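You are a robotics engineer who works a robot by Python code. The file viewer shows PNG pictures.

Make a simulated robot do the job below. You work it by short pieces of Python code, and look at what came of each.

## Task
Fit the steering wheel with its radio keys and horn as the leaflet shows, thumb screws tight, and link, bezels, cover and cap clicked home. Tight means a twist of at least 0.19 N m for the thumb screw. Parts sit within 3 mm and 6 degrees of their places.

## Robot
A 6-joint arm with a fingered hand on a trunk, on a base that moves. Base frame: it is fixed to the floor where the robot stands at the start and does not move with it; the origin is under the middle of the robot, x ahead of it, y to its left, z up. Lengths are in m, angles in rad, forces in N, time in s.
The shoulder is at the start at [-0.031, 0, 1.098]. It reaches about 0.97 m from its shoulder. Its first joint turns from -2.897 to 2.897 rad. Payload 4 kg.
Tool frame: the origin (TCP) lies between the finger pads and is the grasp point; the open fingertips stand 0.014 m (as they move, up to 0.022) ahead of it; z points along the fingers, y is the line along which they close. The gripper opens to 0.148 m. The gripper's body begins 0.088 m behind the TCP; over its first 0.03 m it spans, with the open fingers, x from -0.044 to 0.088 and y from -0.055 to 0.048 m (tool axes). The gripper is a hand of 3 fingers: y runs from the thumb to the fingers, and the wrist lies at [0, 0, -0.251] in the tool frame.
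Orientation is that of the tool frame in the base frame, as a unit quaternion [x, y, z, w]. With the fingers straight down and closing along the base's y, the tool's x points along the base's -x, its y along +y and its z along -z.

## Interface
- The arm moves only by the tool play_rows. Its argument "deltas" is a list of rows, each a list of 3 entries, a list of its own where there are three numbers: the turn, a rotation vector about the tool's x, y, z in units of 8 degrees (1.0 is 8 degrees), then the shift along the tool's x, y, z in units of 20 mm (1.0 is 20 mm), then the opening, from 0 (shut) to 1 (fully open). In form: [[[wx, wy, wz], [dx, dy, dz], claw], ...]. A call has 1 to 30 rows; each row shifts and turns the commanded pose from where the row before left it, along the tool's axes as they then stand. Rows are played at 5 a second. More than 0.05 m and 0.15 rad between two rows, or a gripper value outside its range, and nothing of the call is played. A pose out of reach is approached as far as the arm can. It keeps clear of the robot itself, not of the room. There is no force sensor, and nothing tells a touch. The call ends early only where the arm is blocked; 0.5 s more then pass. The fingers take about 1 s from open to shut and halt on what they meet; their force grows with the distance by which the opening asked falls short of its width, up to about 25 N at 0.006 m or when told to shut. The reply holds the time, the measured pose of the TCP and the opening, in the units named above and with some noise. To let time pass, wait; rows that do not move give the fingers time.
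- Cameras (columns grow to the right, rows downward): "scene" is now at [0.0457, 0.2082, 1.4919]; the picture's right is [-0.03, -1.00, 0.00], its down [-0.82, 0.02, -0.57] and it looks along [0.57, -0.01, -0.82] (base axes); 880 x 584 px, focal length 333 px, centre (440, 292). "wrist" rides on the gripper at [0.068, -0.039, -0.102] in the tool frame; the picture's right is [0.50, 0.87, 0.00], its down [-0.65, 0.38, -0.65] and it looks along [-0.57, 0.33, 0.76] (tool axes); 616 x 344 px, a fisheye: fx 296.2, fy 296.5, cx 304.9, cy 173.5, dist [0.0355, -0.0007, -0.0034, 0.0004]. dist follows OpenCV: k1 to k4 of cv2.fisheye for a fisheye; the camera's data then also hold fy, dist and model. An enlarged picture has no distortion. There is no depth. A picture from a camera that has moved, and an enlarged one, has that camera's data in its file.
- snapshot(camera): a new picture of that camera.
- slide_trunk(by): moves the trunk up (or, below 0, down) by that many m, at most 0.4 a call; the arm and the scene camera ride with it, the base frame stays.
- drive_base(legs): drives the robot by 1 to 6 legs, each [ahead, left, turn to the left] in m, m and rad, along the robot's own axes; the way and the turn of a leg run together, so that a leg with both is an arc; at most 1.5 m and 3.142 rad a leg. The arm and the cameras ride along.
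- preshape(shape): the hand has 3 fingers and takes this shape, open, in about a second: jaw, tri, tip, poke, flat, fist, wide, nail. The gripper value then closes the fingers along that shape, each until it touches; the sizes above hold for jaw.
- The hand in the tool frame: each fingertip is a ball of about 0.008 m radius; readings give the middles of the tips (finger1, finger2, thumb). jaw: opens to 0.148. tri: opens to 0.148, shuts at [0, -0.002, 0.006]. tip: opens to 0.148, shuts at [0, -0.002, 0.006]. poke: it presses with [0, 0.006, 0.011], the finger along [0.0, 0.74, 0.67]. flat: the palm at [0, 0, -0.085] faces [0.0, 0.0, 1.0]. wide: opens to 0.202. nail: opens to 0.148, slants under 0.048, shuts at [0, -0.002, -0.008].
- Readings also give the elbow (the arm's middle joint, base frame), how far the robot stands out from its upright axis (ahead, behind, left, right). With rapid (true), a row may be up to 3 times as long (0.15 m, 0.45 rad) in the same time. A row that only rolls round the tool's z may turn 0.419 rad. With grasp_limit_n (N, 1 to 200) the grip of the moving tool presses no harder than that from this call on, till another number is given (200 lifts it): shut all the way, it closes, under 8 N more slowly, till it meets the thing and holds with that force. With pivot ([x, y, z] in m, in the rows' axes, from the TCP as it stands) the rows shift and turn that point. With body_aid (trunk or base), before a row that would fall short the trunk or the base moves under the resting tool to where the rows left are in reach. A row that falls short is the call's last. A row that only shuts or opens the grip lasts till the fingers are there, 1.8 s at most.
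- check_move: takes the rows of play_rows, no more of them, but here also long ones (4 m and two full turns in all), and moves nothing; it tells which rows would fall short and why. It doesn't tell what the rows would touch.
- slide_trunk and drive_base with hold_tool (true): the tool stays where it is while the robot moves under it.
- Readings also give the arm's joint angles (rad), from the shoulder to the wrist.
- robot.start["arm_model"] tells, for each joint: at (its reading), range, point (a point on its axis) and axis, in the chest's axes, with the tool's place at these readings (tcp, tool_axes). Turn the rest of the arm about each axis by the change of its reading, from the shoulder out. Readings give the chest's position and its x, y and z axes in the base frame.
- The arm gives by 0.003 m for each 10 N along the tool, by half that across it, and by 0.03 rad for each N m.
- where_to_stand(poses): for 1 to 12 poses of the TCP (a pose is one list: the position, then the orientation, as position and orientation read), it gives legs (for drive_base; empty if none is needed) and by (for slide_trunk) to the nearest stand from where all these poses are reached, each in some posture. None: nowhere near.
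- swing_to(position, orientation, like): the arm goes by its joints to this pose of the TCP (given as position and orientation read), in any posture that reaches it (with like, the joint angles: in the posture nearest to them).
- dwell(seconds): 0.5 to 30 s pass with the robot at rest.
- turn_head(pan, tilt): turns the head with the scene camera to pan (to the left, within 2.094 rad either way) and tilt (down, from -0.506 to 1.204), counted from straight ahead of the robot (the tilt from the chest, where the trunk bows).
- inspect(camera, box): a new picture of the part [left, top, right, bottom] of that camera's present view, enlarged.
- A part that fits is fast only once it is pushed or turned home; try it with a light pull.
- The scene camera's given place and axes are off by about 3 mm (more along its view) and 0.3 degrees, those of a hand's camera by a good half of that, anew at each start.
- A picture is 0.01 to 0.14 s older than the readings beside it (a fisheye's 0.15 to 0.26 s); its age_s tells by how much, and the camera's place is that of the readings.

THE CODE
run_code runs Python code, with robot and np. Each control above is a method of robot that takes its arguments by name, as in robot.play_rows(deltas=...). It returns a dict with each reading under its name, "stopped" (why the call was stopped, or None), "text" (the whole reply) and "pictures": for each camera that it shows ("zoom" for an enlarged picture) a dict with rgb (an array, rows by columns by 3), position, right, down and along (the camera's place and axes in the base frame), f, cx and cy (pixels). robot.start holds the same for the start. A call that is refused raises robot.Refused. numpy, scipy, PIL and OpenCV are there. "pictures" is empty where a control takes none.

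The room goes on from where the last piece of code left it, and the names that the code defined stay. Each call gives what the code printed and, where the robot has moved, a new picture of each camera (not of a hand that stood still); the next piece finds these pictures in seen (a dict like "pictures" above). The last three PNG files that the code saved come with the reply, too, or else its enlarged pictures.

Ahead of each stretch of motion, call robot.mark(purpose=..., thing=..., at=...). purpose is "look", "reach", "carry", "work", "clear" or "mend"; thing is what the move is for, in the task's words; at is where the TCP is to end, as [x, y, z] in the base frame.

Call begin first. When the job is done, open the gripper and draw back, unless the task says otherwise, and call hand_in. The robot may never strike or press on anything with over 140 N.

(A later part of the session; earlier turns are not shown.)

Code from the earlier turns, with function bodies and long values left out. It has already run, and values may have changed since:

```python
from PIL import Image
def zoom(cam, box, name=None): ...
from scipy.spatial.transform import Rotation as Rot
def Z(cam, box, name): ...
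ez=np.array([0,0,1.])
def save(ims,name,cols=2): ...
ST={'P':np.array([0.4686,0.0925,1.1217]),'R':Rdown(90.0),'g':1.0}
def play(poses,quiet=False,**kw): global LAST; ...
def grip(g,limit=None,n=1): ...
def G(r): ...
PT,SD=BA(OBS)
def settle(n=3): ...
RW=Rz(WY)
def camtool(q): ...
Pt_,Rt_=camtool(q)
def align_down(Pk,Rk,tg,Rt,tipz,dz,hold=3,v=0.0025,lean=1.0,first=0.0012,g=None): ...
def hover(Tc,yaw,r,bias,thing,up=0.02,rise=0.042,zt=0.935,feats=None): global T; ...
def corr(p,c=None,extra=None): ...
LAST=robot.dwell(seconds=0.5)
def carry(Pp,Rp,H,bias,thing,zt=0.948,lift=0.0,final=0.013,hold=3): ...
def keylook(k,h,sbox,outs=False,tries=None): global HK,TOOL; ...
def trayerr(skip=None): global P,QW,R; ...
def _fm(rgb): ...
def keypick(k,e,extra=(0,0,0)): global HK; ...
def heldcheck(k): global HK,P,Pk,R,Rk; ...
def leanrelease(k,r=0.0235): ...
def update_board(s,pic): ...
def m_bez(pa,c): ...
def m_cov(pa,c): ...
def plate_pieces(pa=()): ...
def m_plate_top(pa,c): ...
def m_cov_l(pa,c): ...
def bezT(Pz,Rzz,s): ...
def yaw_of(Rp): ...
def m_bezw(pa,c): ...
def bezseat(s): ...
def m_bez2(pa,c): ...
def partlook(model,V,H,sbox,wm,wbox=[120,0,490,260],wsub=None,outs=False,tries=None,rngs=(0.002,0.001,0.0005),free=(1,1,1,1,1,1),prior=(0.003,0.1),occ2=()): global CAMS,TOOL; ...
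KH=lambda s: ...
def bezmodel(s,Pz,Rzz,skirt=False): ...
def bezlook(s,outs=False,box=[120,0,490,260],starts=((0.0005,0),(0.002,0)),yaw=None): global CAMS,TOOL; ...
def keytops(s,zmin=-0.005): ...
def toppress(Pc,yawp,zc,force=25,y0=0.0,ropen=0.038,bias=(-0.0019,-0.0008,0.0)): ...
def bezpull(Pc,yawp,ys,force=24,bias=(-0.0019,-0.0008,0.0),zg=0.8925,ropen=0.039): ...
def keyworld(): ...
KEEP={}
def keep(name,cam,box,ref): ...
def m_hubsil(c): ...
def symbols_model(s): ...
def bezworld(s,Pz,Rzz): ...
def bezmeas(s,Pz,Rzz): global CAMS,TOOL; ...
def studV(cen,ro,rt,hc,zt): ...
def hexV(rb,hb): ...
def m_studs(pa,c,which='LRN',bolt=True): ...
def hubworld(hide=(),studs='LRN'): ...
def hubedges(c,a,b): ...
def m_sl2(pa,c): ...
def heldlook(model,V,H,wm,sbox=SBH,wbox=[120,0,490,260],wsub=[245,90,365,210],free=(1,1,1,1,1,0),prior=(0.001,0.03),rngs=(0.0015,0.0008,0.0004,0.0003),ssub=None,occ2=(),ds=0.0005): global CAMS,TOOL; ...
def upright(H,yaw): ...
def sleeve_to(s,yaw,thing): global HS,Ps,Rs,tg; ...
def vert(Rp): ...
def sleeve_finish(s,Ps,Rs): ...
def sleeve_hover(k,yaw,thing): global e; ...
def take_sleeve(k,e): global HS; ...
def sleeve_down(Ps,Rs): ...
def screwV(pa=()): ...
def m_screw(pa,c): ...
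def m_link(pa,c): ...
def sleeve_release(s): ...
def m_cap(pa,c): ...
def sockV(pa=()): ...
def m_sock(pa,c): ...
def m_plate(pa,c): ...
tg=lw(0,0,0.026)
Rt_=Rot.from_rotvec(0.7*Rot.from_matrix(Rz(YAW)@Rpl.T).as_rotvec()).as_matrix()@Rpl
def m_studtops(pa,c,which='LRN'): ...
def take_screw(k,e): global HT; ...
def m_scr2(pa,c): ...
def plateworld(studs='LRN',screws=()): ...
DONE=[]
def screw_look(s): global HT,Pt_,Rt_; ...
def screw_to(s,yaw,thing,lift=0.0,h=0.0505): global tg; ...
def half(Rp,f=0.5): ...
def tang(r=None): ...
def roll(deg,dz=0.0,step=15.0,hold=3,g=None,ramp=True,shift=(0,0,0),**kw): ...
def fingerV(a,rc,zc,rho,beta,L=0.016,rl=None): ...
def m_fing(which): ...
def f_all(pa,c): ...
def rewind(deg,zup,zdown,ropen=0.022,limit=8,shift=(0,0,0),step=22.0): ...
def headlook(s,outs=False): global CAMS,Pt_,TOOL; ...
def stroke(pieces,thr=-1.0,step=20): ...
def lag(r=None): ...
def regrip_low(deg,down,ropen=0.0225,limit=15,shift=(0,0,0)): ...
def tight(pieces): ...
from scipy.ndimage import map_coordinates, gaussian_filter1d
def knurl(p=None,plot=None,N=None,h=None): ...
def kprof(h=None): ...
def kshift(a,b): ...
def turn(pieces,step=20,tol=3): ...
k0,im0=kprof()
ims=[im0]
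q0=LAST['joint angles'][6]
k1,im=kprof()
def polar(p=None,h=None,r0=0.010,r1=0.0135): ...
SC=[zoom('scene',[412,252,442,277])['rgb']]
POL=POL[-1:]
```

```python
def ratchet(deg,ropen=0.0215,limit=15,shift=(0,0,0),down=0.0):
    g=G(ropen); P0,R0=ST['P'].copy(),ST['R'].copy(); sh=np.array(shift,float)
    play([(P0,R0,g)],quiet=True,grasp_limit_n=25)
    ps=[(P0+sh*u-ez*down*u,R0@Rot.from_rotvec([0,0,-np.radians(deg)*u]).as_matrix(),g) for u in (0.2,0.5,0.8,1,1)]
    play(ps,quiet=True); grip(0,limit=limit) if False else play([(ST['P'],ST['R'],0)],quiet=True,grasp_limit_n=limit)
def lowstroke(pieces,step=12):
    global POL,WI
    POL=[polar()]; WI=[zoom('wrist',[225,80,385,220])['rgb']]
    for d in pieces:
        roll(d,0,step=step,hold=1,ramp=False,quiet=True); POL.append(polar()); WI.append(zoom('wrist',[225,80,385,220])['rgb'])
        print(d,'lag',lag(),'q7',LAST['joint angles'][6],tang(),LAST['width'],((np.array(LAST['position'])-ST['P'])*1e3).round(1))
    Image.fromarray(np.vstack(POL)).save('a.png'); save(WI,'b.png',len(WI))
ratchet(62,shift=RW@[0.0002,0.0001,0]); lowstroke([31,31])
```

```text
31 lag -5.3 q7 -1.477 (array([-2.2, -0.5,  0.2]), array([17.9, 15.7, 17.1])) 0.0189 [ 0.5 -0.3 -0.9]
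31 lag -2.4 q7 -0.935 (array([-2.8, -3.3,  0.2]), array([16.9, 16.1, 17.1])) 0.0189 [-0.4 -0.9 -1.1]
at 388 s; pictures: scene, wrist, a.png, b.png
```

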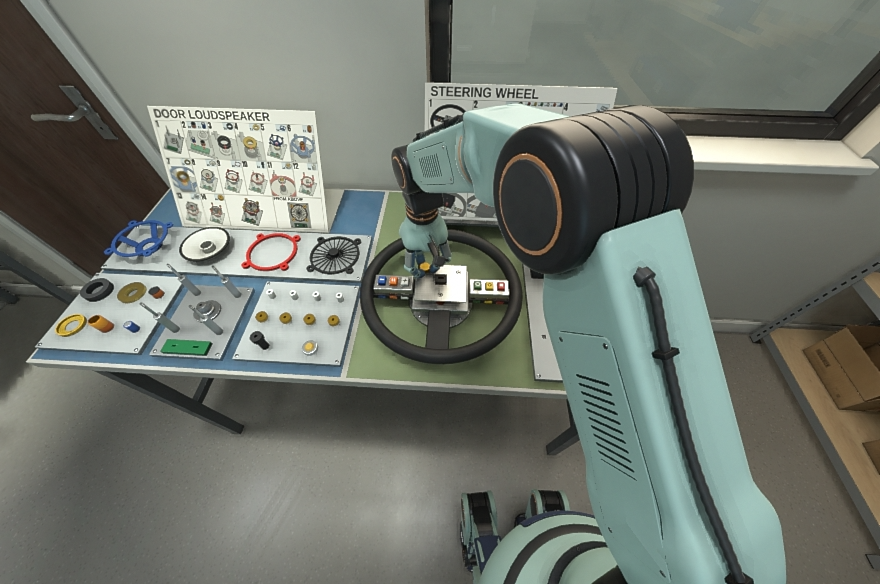

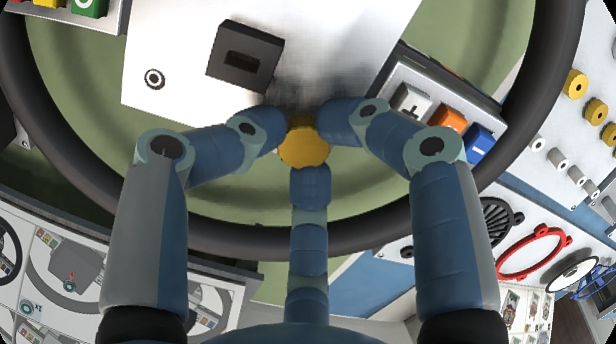

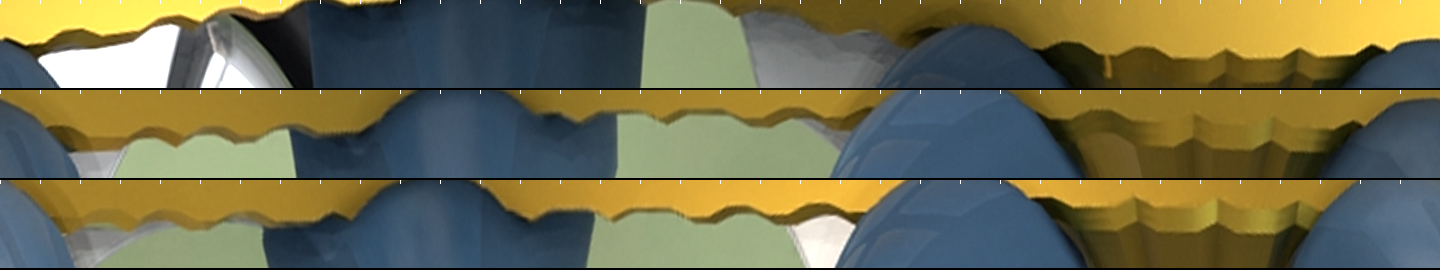

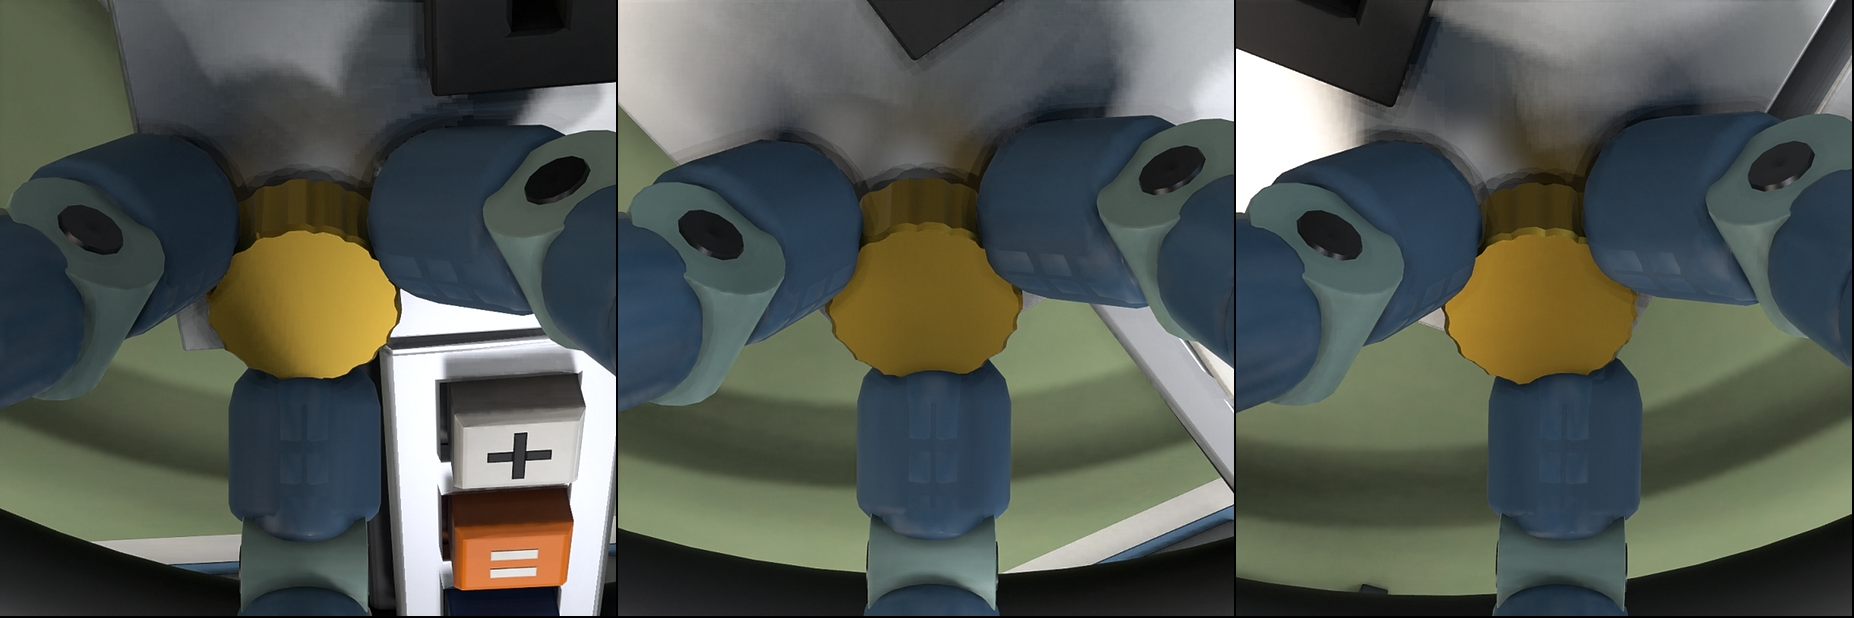

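```python
for i in range(3): headlook('L')
Z('scene',[412,252,442,277],'b')
```

```text
tool [632.32 508.09 919.19] yaw 79.01 tilt mrad [ 4.8 -5.3] minus cmd mm [-1.36 -2.86 -1.17] mrad [-5.2  2.3  0.2]
   head [30.69 37.97 40.68] TCP [30.09 37.34 45.9 ] tang,rad (array([-2.8, -3.3,  0.2]), array([16.9, 16.1, 17.1]))
   tool [632.31 508.09 919.19] yaw 79.00 tilt mrad [ 4.7 -5.4] minus cmd mm [-1.36 -2.86 -1.18] mrad [-5.3  2.2  0.1]
   head [30.76 37.99 40.6 ] TCP [30.08 37.34 45.9 ] tang,rad (array([-2.8, -3.3,  0.2]), array([16.9, 16.1, 17.1]))
   tool [632.31 508.09 919.18] yaw 79.00 tilt mrad [ 4.6 -5.4] minus cmd mm [-1.37 -2.86 -1.19] mrad [-5.4  2.1  0. ]
   head [30.76 37.99 40.59] TCP [30.08 37.34 45.89] tang,rad (array([-2.8, -3.3,  0.2]), array([16.9, 16.1, 17.1]))
at 388 s; pictures: c.png, b.png
```

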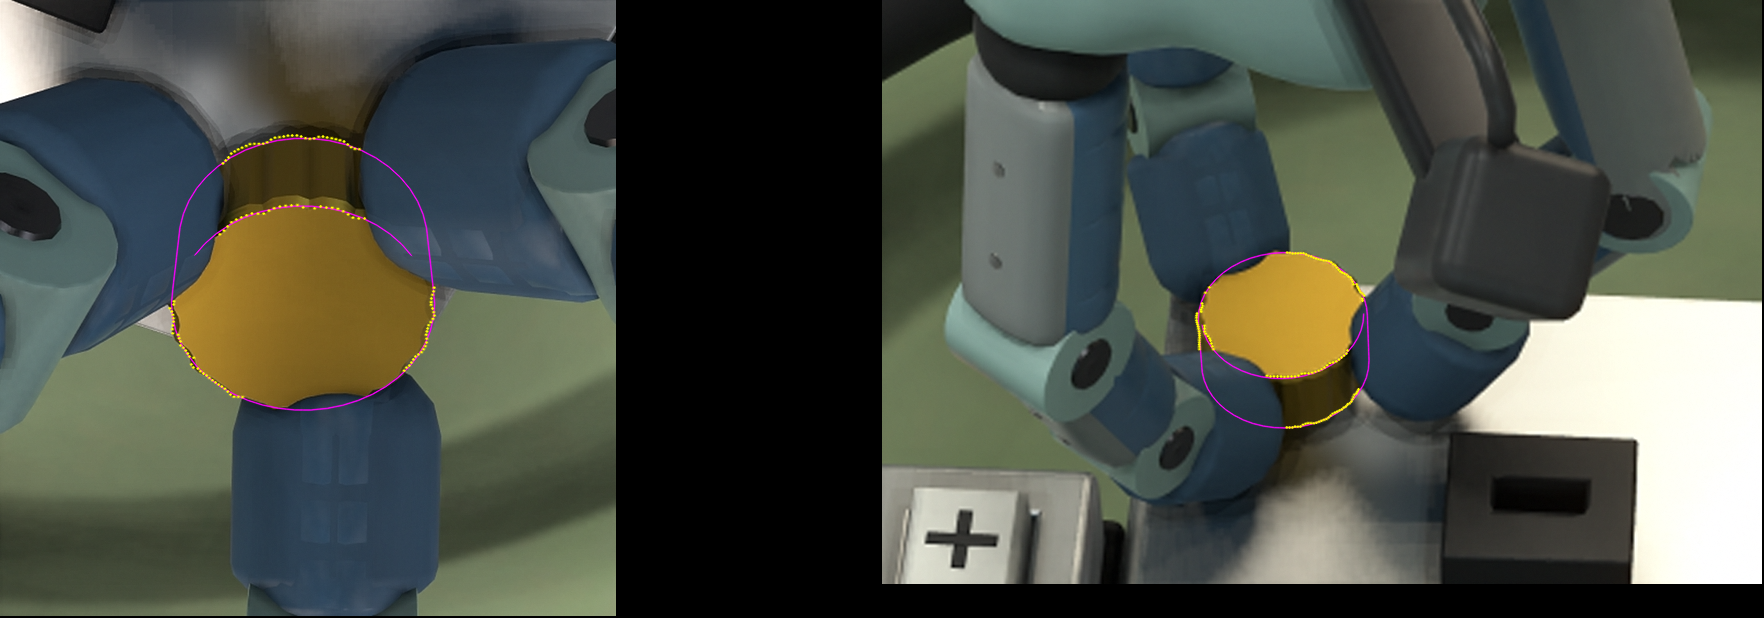

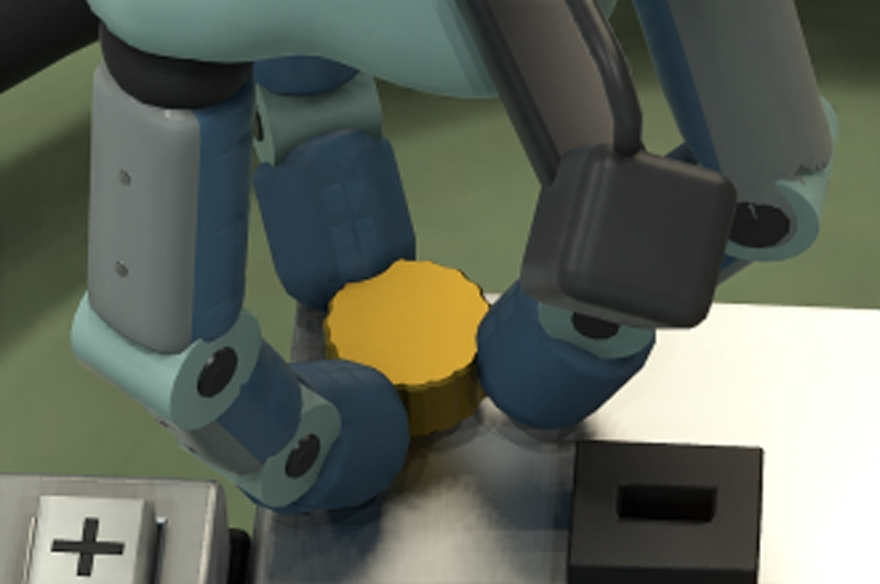

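```python
ratchet(45,limit=25)
SC=[zoom('scene',[412,252,442,277])['rgb']]
lowstroke([25,20]); dw=robot.dwell(seconds=0.5) if False else None
play(settle(1),quiet=True); headlook('L'); SC.append(zoom('scene',[412,252,442,277])['rgb']); save(SC,'c.png',2)
```

```text
25 lag -0.9 q7 -1.286 (array([-4.7, -5. ,  0.2]), array([16.4, 15.7, 17.1])) 0.0204 [ 0.5 -1.4 -2.1]
20 lag -0.4 q7 -0.937 (array([-4.5, -5. ,  0.2]), array([15.9, 15.7, 17.1])) 0.0203 [ 0.2 -1.6 -2.1]
   tool [632.73 509.9  918.88] yaw 79.27 tilt mrad [ 6.5 -8.7] minus cmd mm [-0.95 -1.05 -1.49] mrad [-3.6 -1.1  4.7]
   head [30.74 38.17 40.67] TCP [30.34 39.18 45.59] tang,rad (array([-3.5, -3.6,  0.2]), array([15.4, 16.1, 17.1]))
at 395 s; pictures: scene, wrist, a.png, b.png, c.png
```

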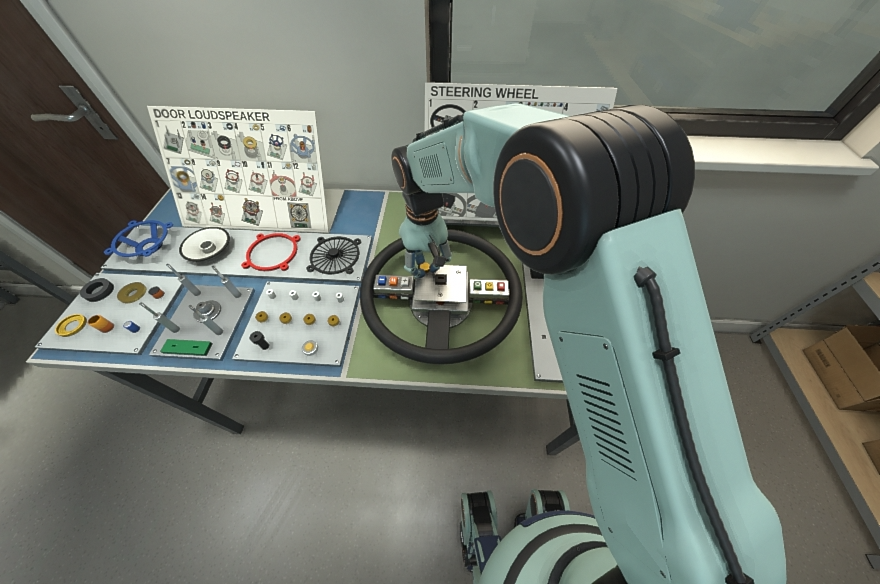

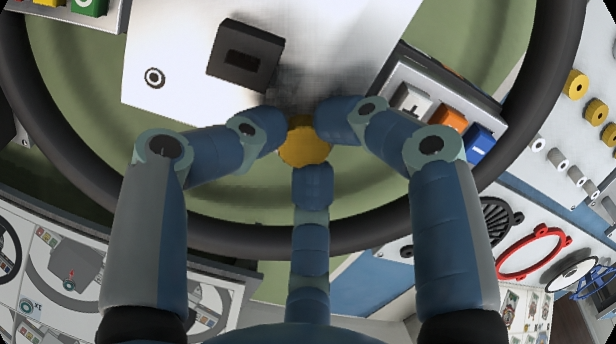

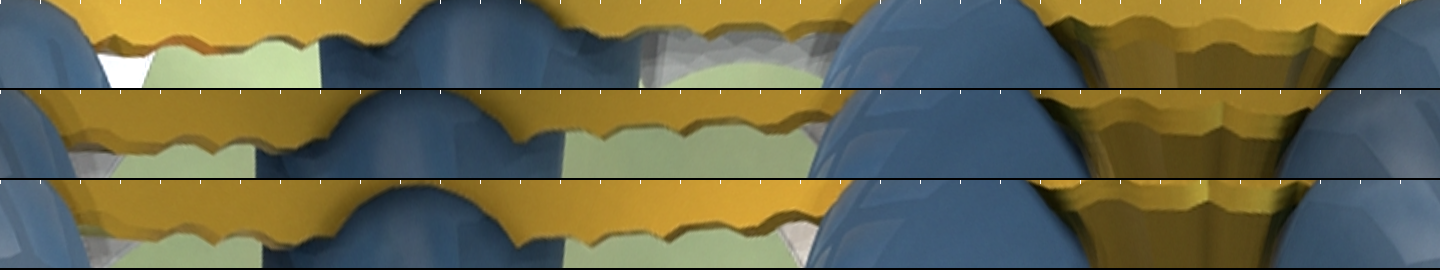

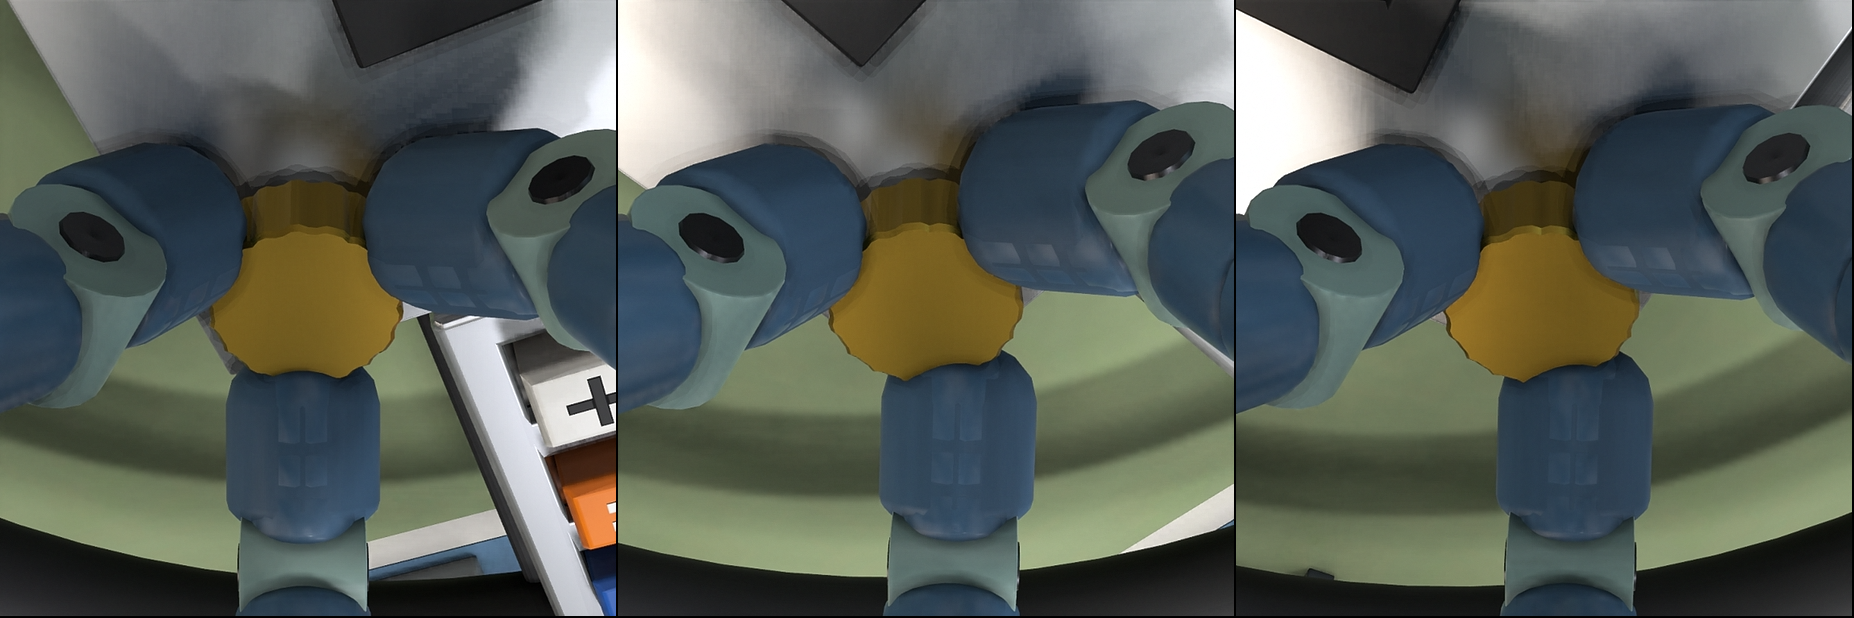

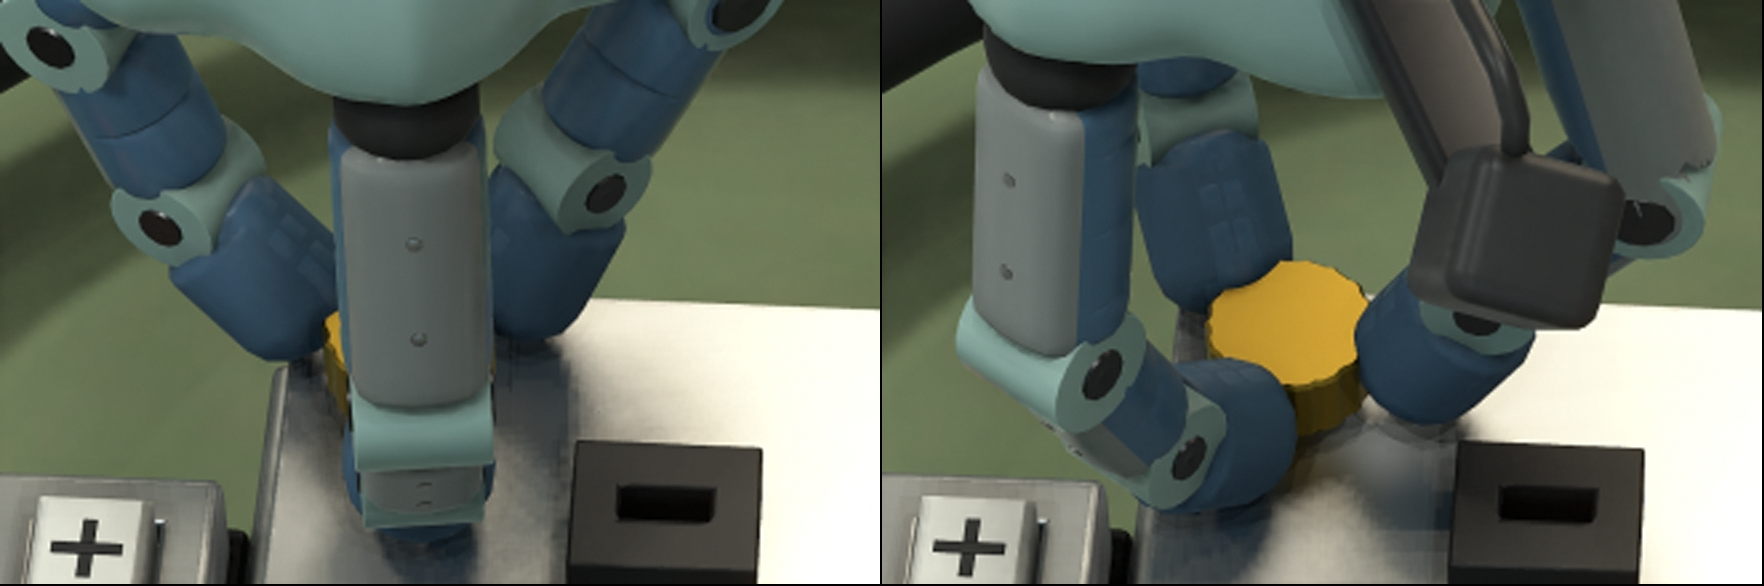

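```python
KEEP['pol_a']=polar(); KEEP['sc_a']=zoom('scene',[412,252,442,277])
ratchet(42,limit=25); play(settle(1),quiet=True)
lowstroke([26,8,8])
headlook('L'); POL.append(polar()); Image.fromarray(np.vstack([KEEP['pol_a']]+POL)).save('a.png')
save([KEEP['sc_a']['rgb'],zoom('scene',[412,252,442,277])['rgb']],'c.png',2)
```

```text
26 lag -9.2 q7 -1.211 (array([-7. , -8.2, -0.5]), array([15.9, 13.5, 15.4])) 0.0211 [ 1.2 -0.8 -1.7]
8 lag -1.6 q7 -1.084 (array([-7.4, -7. ,  0.3]), array([14. , 15.8, 16.1])) 0.0212 [-0.5 -1.5 -2.9]
8 lag 5.8 q7 -0.948 (array([-6.3, -7. ,  0.2]), array([13.8, 15.8, 16.6])) 0.0212 [-0.8 -1.6 -2.8]
   tool [631.35 508.02 918.66] yaw 79.44 tilt mrad [ 7.4 -3.8] minus cmd mm [-2.32 -2.93 -1.71] mrad [-2.7  3.7  7.6]
   head [31.02 38.08 40.38] TCP [29.13 37.19 45.36] tang,rad (array([-6.3, -7. ,  0.2]), array([13.8, 15.8, 16.6]))
at 404 s; pictures: scene, wrist, a.png, c.png
```

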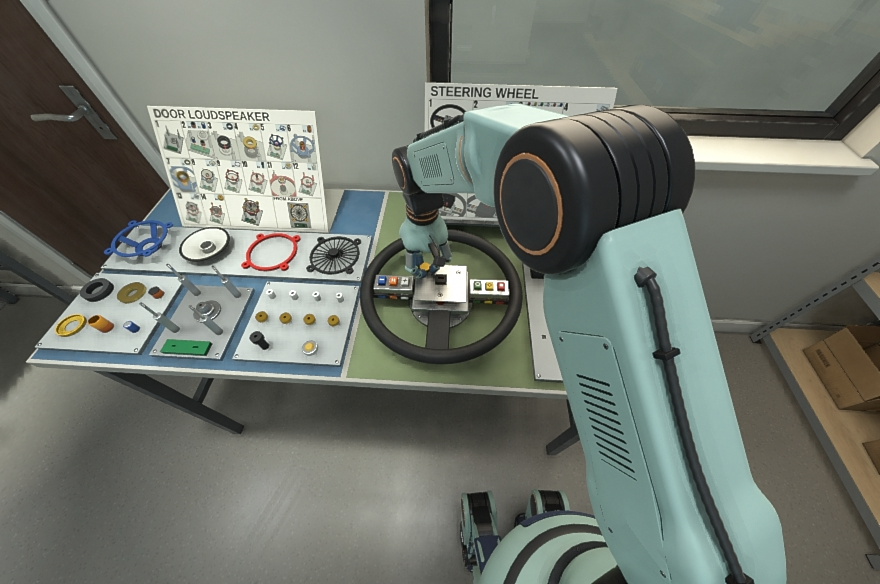

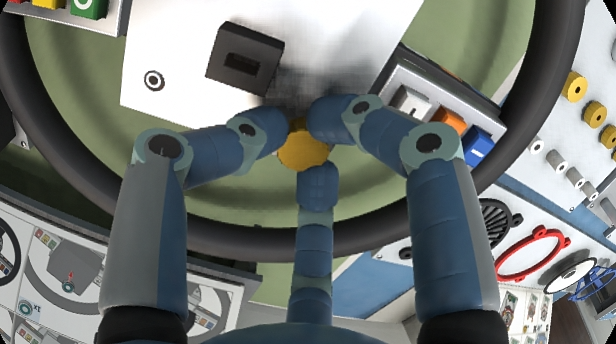

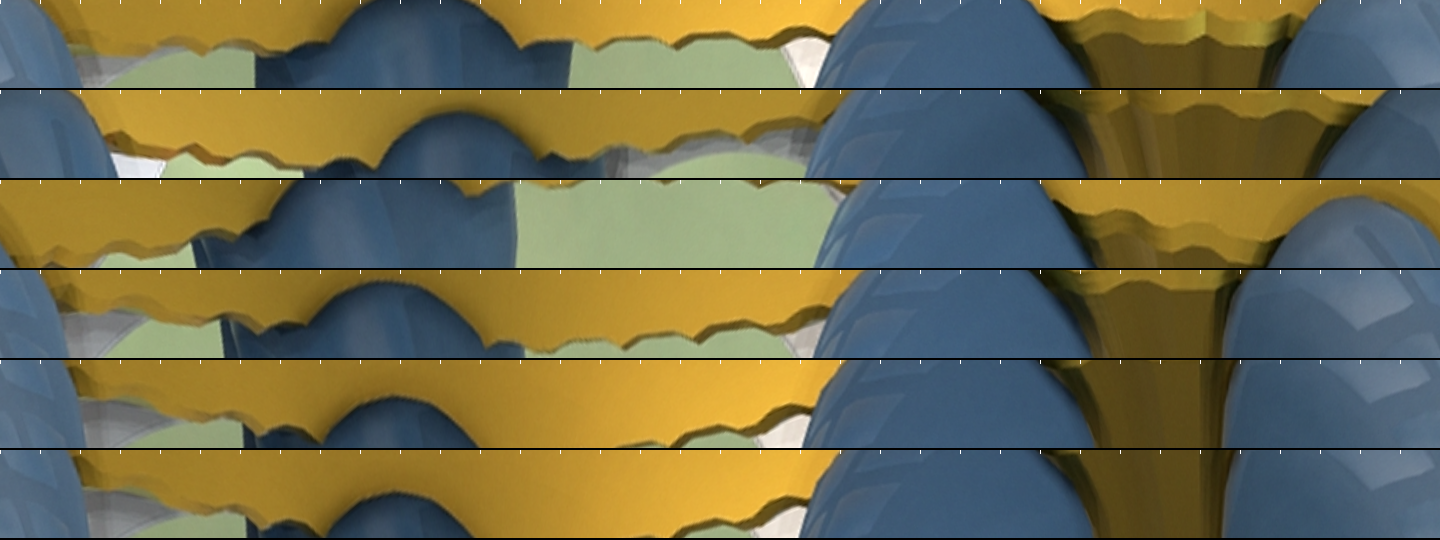

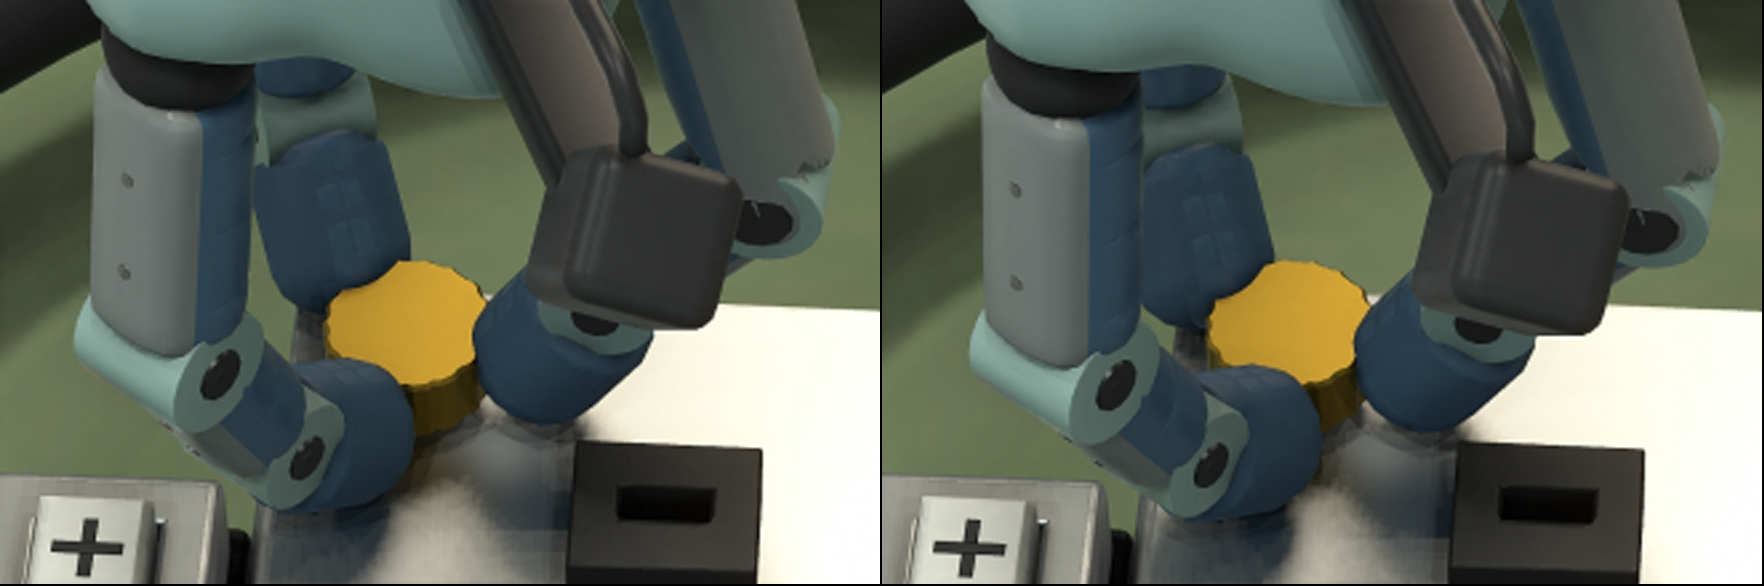

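```python
DONE.append('L')
robot.mark(purpose='clear',thing='first thumb screw',at=(ST['P']+ez*0.025).tolist())
play([(ST['P'],ST['R'],G(0.0225))],quiet=True,grasp_limit_n=25)
e=hover(np.r_[PT['t2'][:2],0.8550],50,0.028,(-0.002,-0.0027,0),'second thumb screw',up=0.014,rise=0.022,zt=0.942)
```

```text
t 409.6 cmd [0.5332 0.0197 0.869 ] yaw 50.0 | meas-cmd mm [-3.1  0.7  0.9] mrad [ 0.  0. -6.] w 0.0408 g 0.27
   tips [[0.0233, 0.0131, 0.0051], [-0.0242, 0.0142, 0.0056], [-0.0002, -0.0278, 0.0061]] q [0.534, 0.562, 0.0, 1.749, 0.122, 0.7, -1.489]
   fit n [295] med res mm 0.086 moved [ 0.5  1.2 -1.   0.1 -1.3  1.9] sd [0.08 0.13 0.09 0.82 0.56 0.41]  
   tool [527.92  17.63 869.63] yaw 49.50 tilt mrad [0.9 1.5] minus cmd mm [-5.28 -2.12  0.63] mrad [ 0.9  1.5 -8.7]
err [-3.32  0.3  14.63]
at 410 s; pictures: scene, wrist, 863_zoom.png
```

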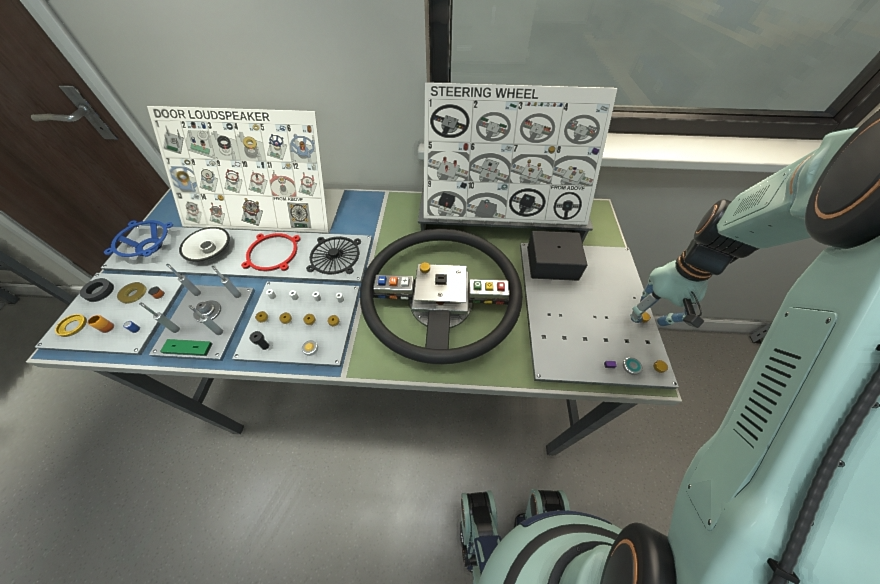

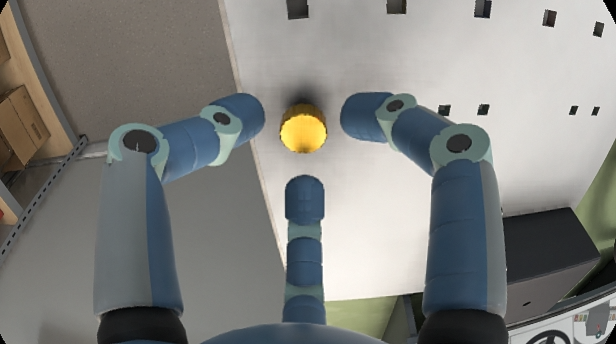

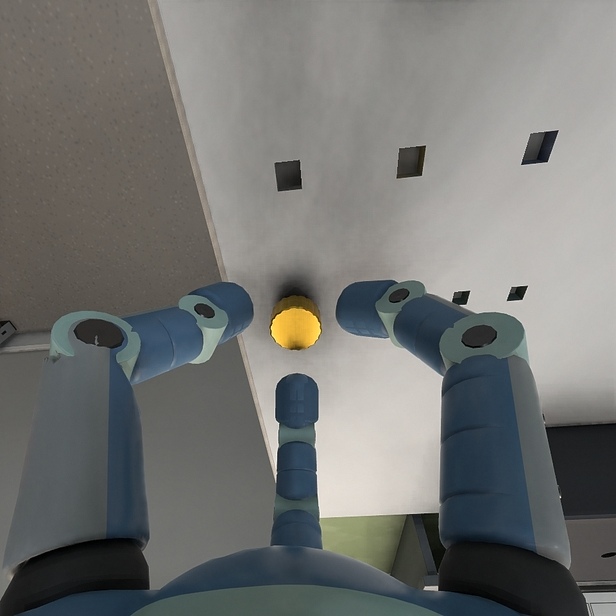

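```python
Z('scene',[385,245,495,325],'b')
take_screw('t2',e)
```

```text
t 412.6 cmd [0.5365 0.0192 0.8552] yaw 50.0 | meas-cmd mm [-4.9 -0.5 -0.6] mrad [ 0.  0. -6.] w 0.0219 g 0
   tips [[0.0165, 0.0079, 0.0051], [-0.015, 0.0075, 0.0068], [-0.0001, -0.018, 0.0052]] q [0.531, 0.597, 0.0, 1.738, 0.126, 0.675, -1.489]
t 413.2 cmd [0.5365 0.0192 0.8552] yaw 50.0 | meas-cmd mm [-4.8 -0.5 -0.5] mrad [ 0.  0. -6.] w 0.0214 g 0
   tips [[0.0157, 0.0088, 0.0047], [-0.015, 0.0075, 0.0068], [-0.0001, -0.018, 0.0052]] q [0.531, 0.595, 0.0, 1.738, 0.126, 0.675, -1.489]
   fit n [171] med res mm 0.052 moved [ 1.7  1.2 -0.7  0.3 -0.1  0.5] sd [0.08 0.13 0.11 1.01 0.67 0.45]  
   tool [530.97  16.67 854.75] yaw 49.53 tilt mrad [-0.7  0.5] minus cmd mm [-5.51 -2.5  -0.42] mrad [-0.7  0.5 -8.3]
err [-0.2  -0.39 -0.25]
   fit n [141] med res mm 0.148 moved [-0.1  0.5  0.   0.   0.   0. ] sd [0.05 0.06]  
P [530.83  17.16 848.59] yaw 0.00  z-axis lean (along ex,ey) deg [0. 0.]
in hand [0.42 0.28 6.16]
at 413 s; pictures: scene, wrist, b.png, c.png
```

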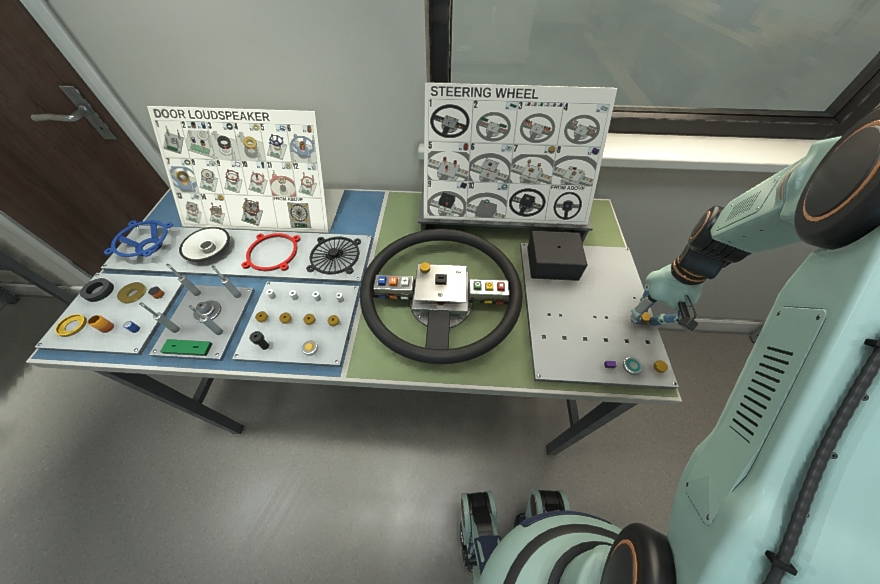

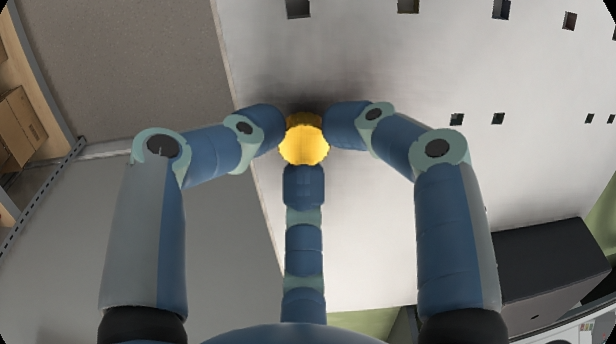

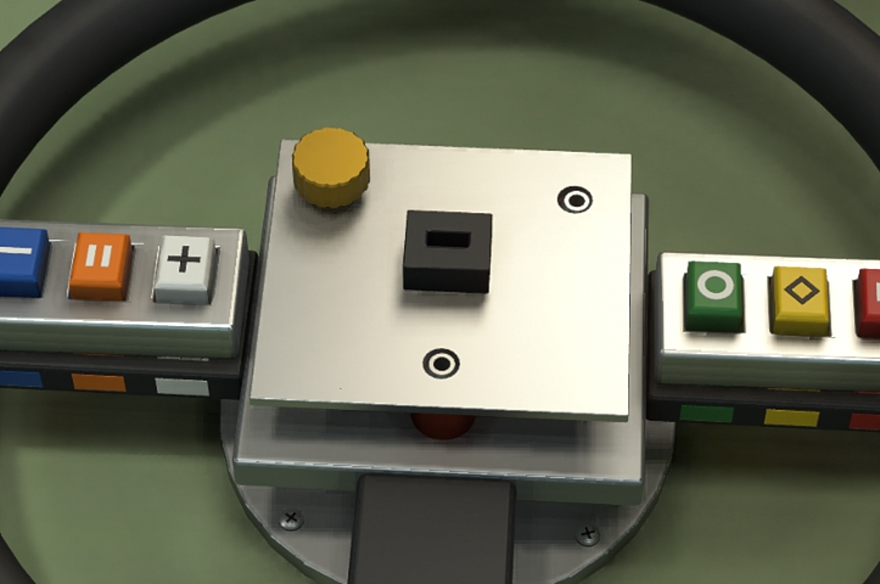

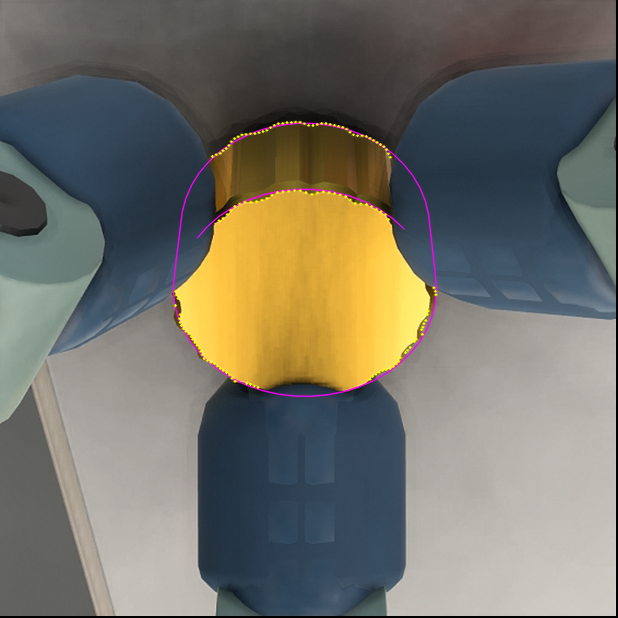

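```python
screw_to('R',181,'second thumb screw',lift=0.025)
```

```text
t 419.3 cmd [0.6278 0.4347 0.9299] yaw -179.0 | meas-cmd mm [ 0.5 -1.3 -1.3] mrad [ 1. -1. -6.] w 0.0214 g 0.0
   tips [[0.0157, 0.0088, 0.0047], [-0.0147, 0.009, 0.0057], [-0.0001, -0.018, 0.0052]] q [-0.281, 0.553, 0.0, 1.522, -0.052, 0.916, -2.843]
   fit n [549] med res mm 0.210 moved [-0.3  0.8  0.5 -2.1 -2.6  0.3] sd [0.11 0.09 0.07 0.46 0.56 0.4 ]  
   tool [626.91 431.83 928.87] yaw -179.46 tilt mrad [2.3 0.4] minus cmd mm [-0.85 -2.83 -1.08] mrad [ 2.2  1.2 -8. ]
   fit n [712] med res mm 0.150 moved [-0.1  0.8  0.2 -0.1 -0.2 -0.4] sd [0.24 0.28 0.22 0.34 0.38 0.29]  
   fit n [138, 148] med res mm 0.124 moved [  0.2   0.1  -0.  -13.7   1.    0. ] sd [0.04 0.04 0.06 6.53 6.34]  
   part P [626.81 431.56 922.66] yaw 131.02  z-axis lean (along ex,ey) deg [0.07 0.67] wheel frame [ 31.14 -39.39  49.37] in hand [0.28 0.1  6.21]
tip off [ 1.01 -1.63  3.07]
at 419 s; pictures: scene, wrist, a.png, b.png, c.png
```

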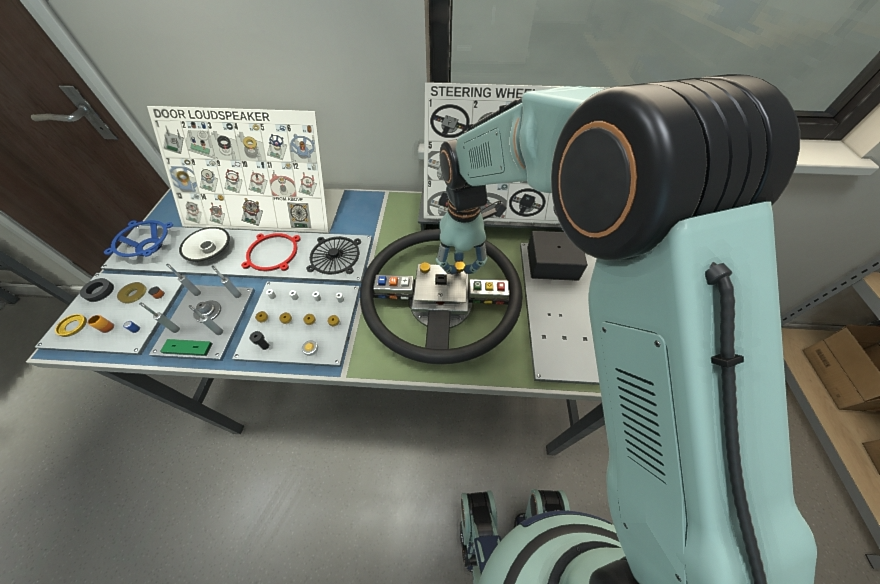

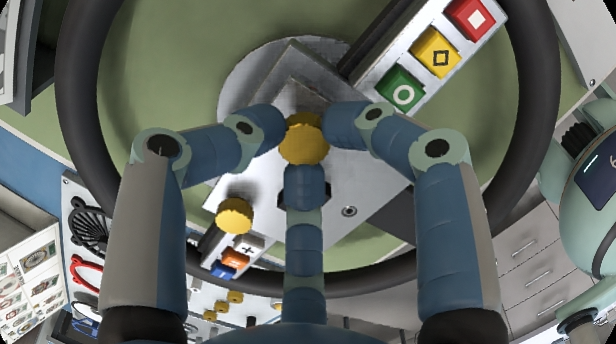

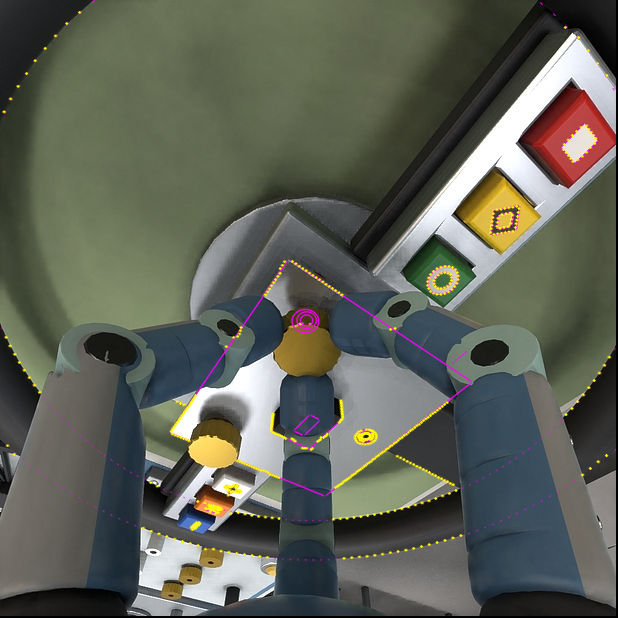

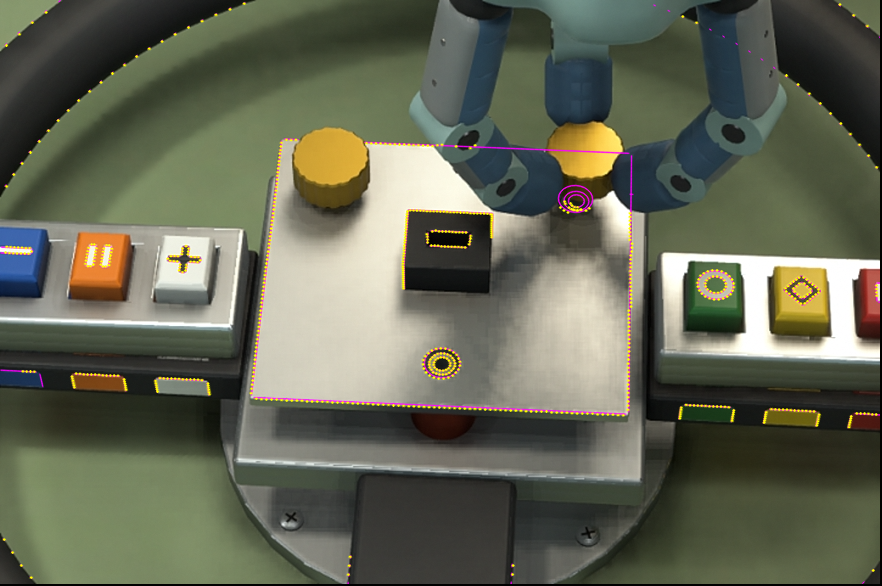

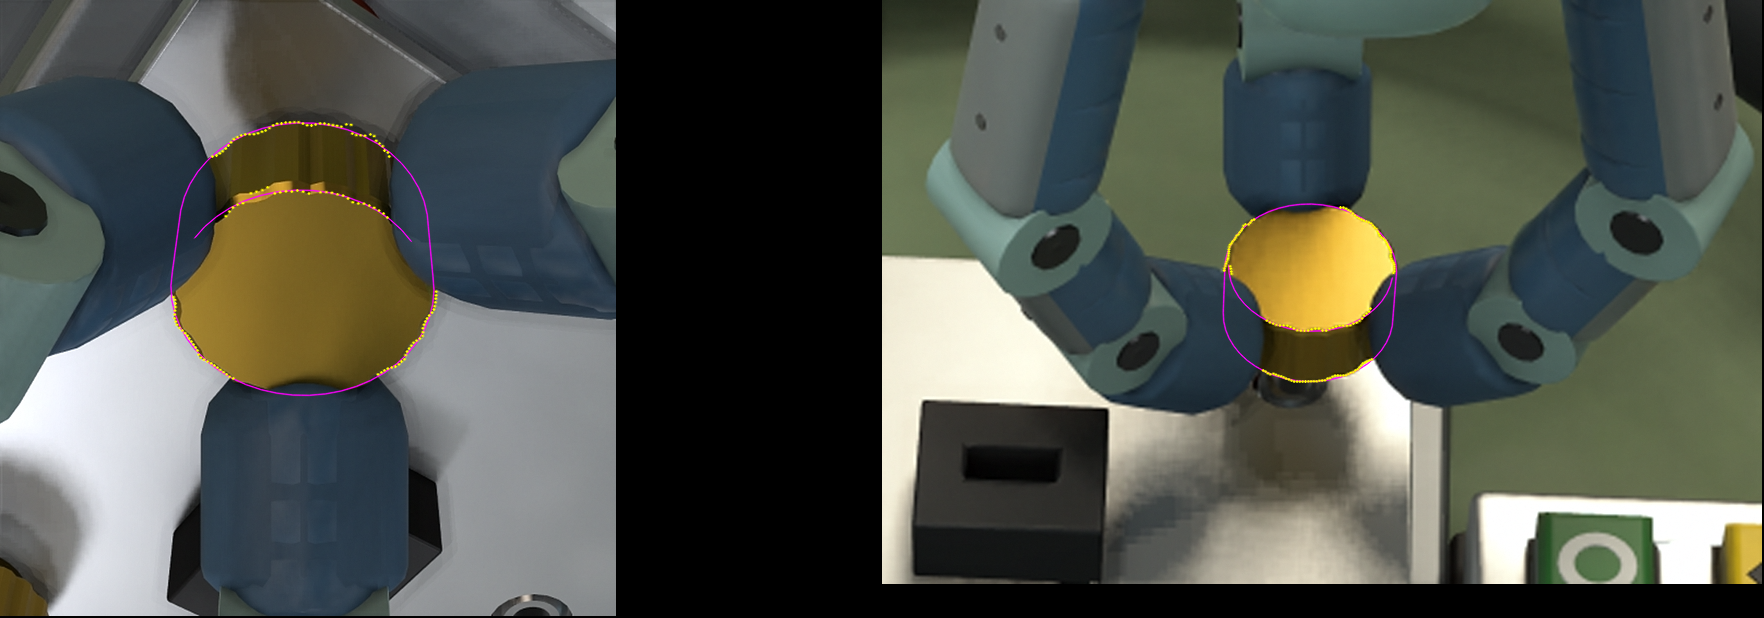

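```python
align_down(Pt_,half(Rt_),tg,vert(Rt_),-0.0208,0.0023,first=0.0012)
screw_look('R')
```

```text
t 420.4 cmd [0.6268 0.4361 0.9277] yaw -179.0 | meas-cmd mm [-1.4 -2.  -1.5] mrad [-4.  1. -6.] w 0.0214 g 0.0
   tips [[0.0157, 0.0088, 0.0047], [-0.0147, 0.009, 0.0057], [-0.0001, -0.018, 0.0052]] q [-0.283, 0.555, 0.0, 1.525, -0.052, 0.911, -2.84]
   fit n [546] med res mm 0.202 moved [ 0.5  0.5 -1.3 -0.6 -2.1  2.1] sd [0.1  0.09 0.07 0.47 0.54 0.41]  
   tool [625.93 432.86 927.08] yaw -179.48 tilt mrad [ 3.4 -0.3] minus cmd mm [-0.91 -3.22 -0.59] mrad [-2.5  1.7 -8.4]
   fit n [697] med res mm 0.144 moved [-0.   0.7  0.2 -0.1 -0.1 -0.4] sd [0.24 0.28 0.22 0.34 0.38 0.29]  
   fit n [136, 144] med res mm 0.125 moved [ 0.   0.  -0.  -2.   4.9  0. ] sd [0.04 0.05 0.06 6.65 6.28]  
   part P [625.86 432.62 920.84] yaw 130.99  z-axis lean (along ex,ey) deg [0.31 0.74] wheel frame [ 30.1  -38.41  47.55] in hand [0.26 0.08 6.23]
tip off [-0.11 -0.68  1.25]
at 420 s; pictures: scene, wrist, a.png, b.png, c.png
```

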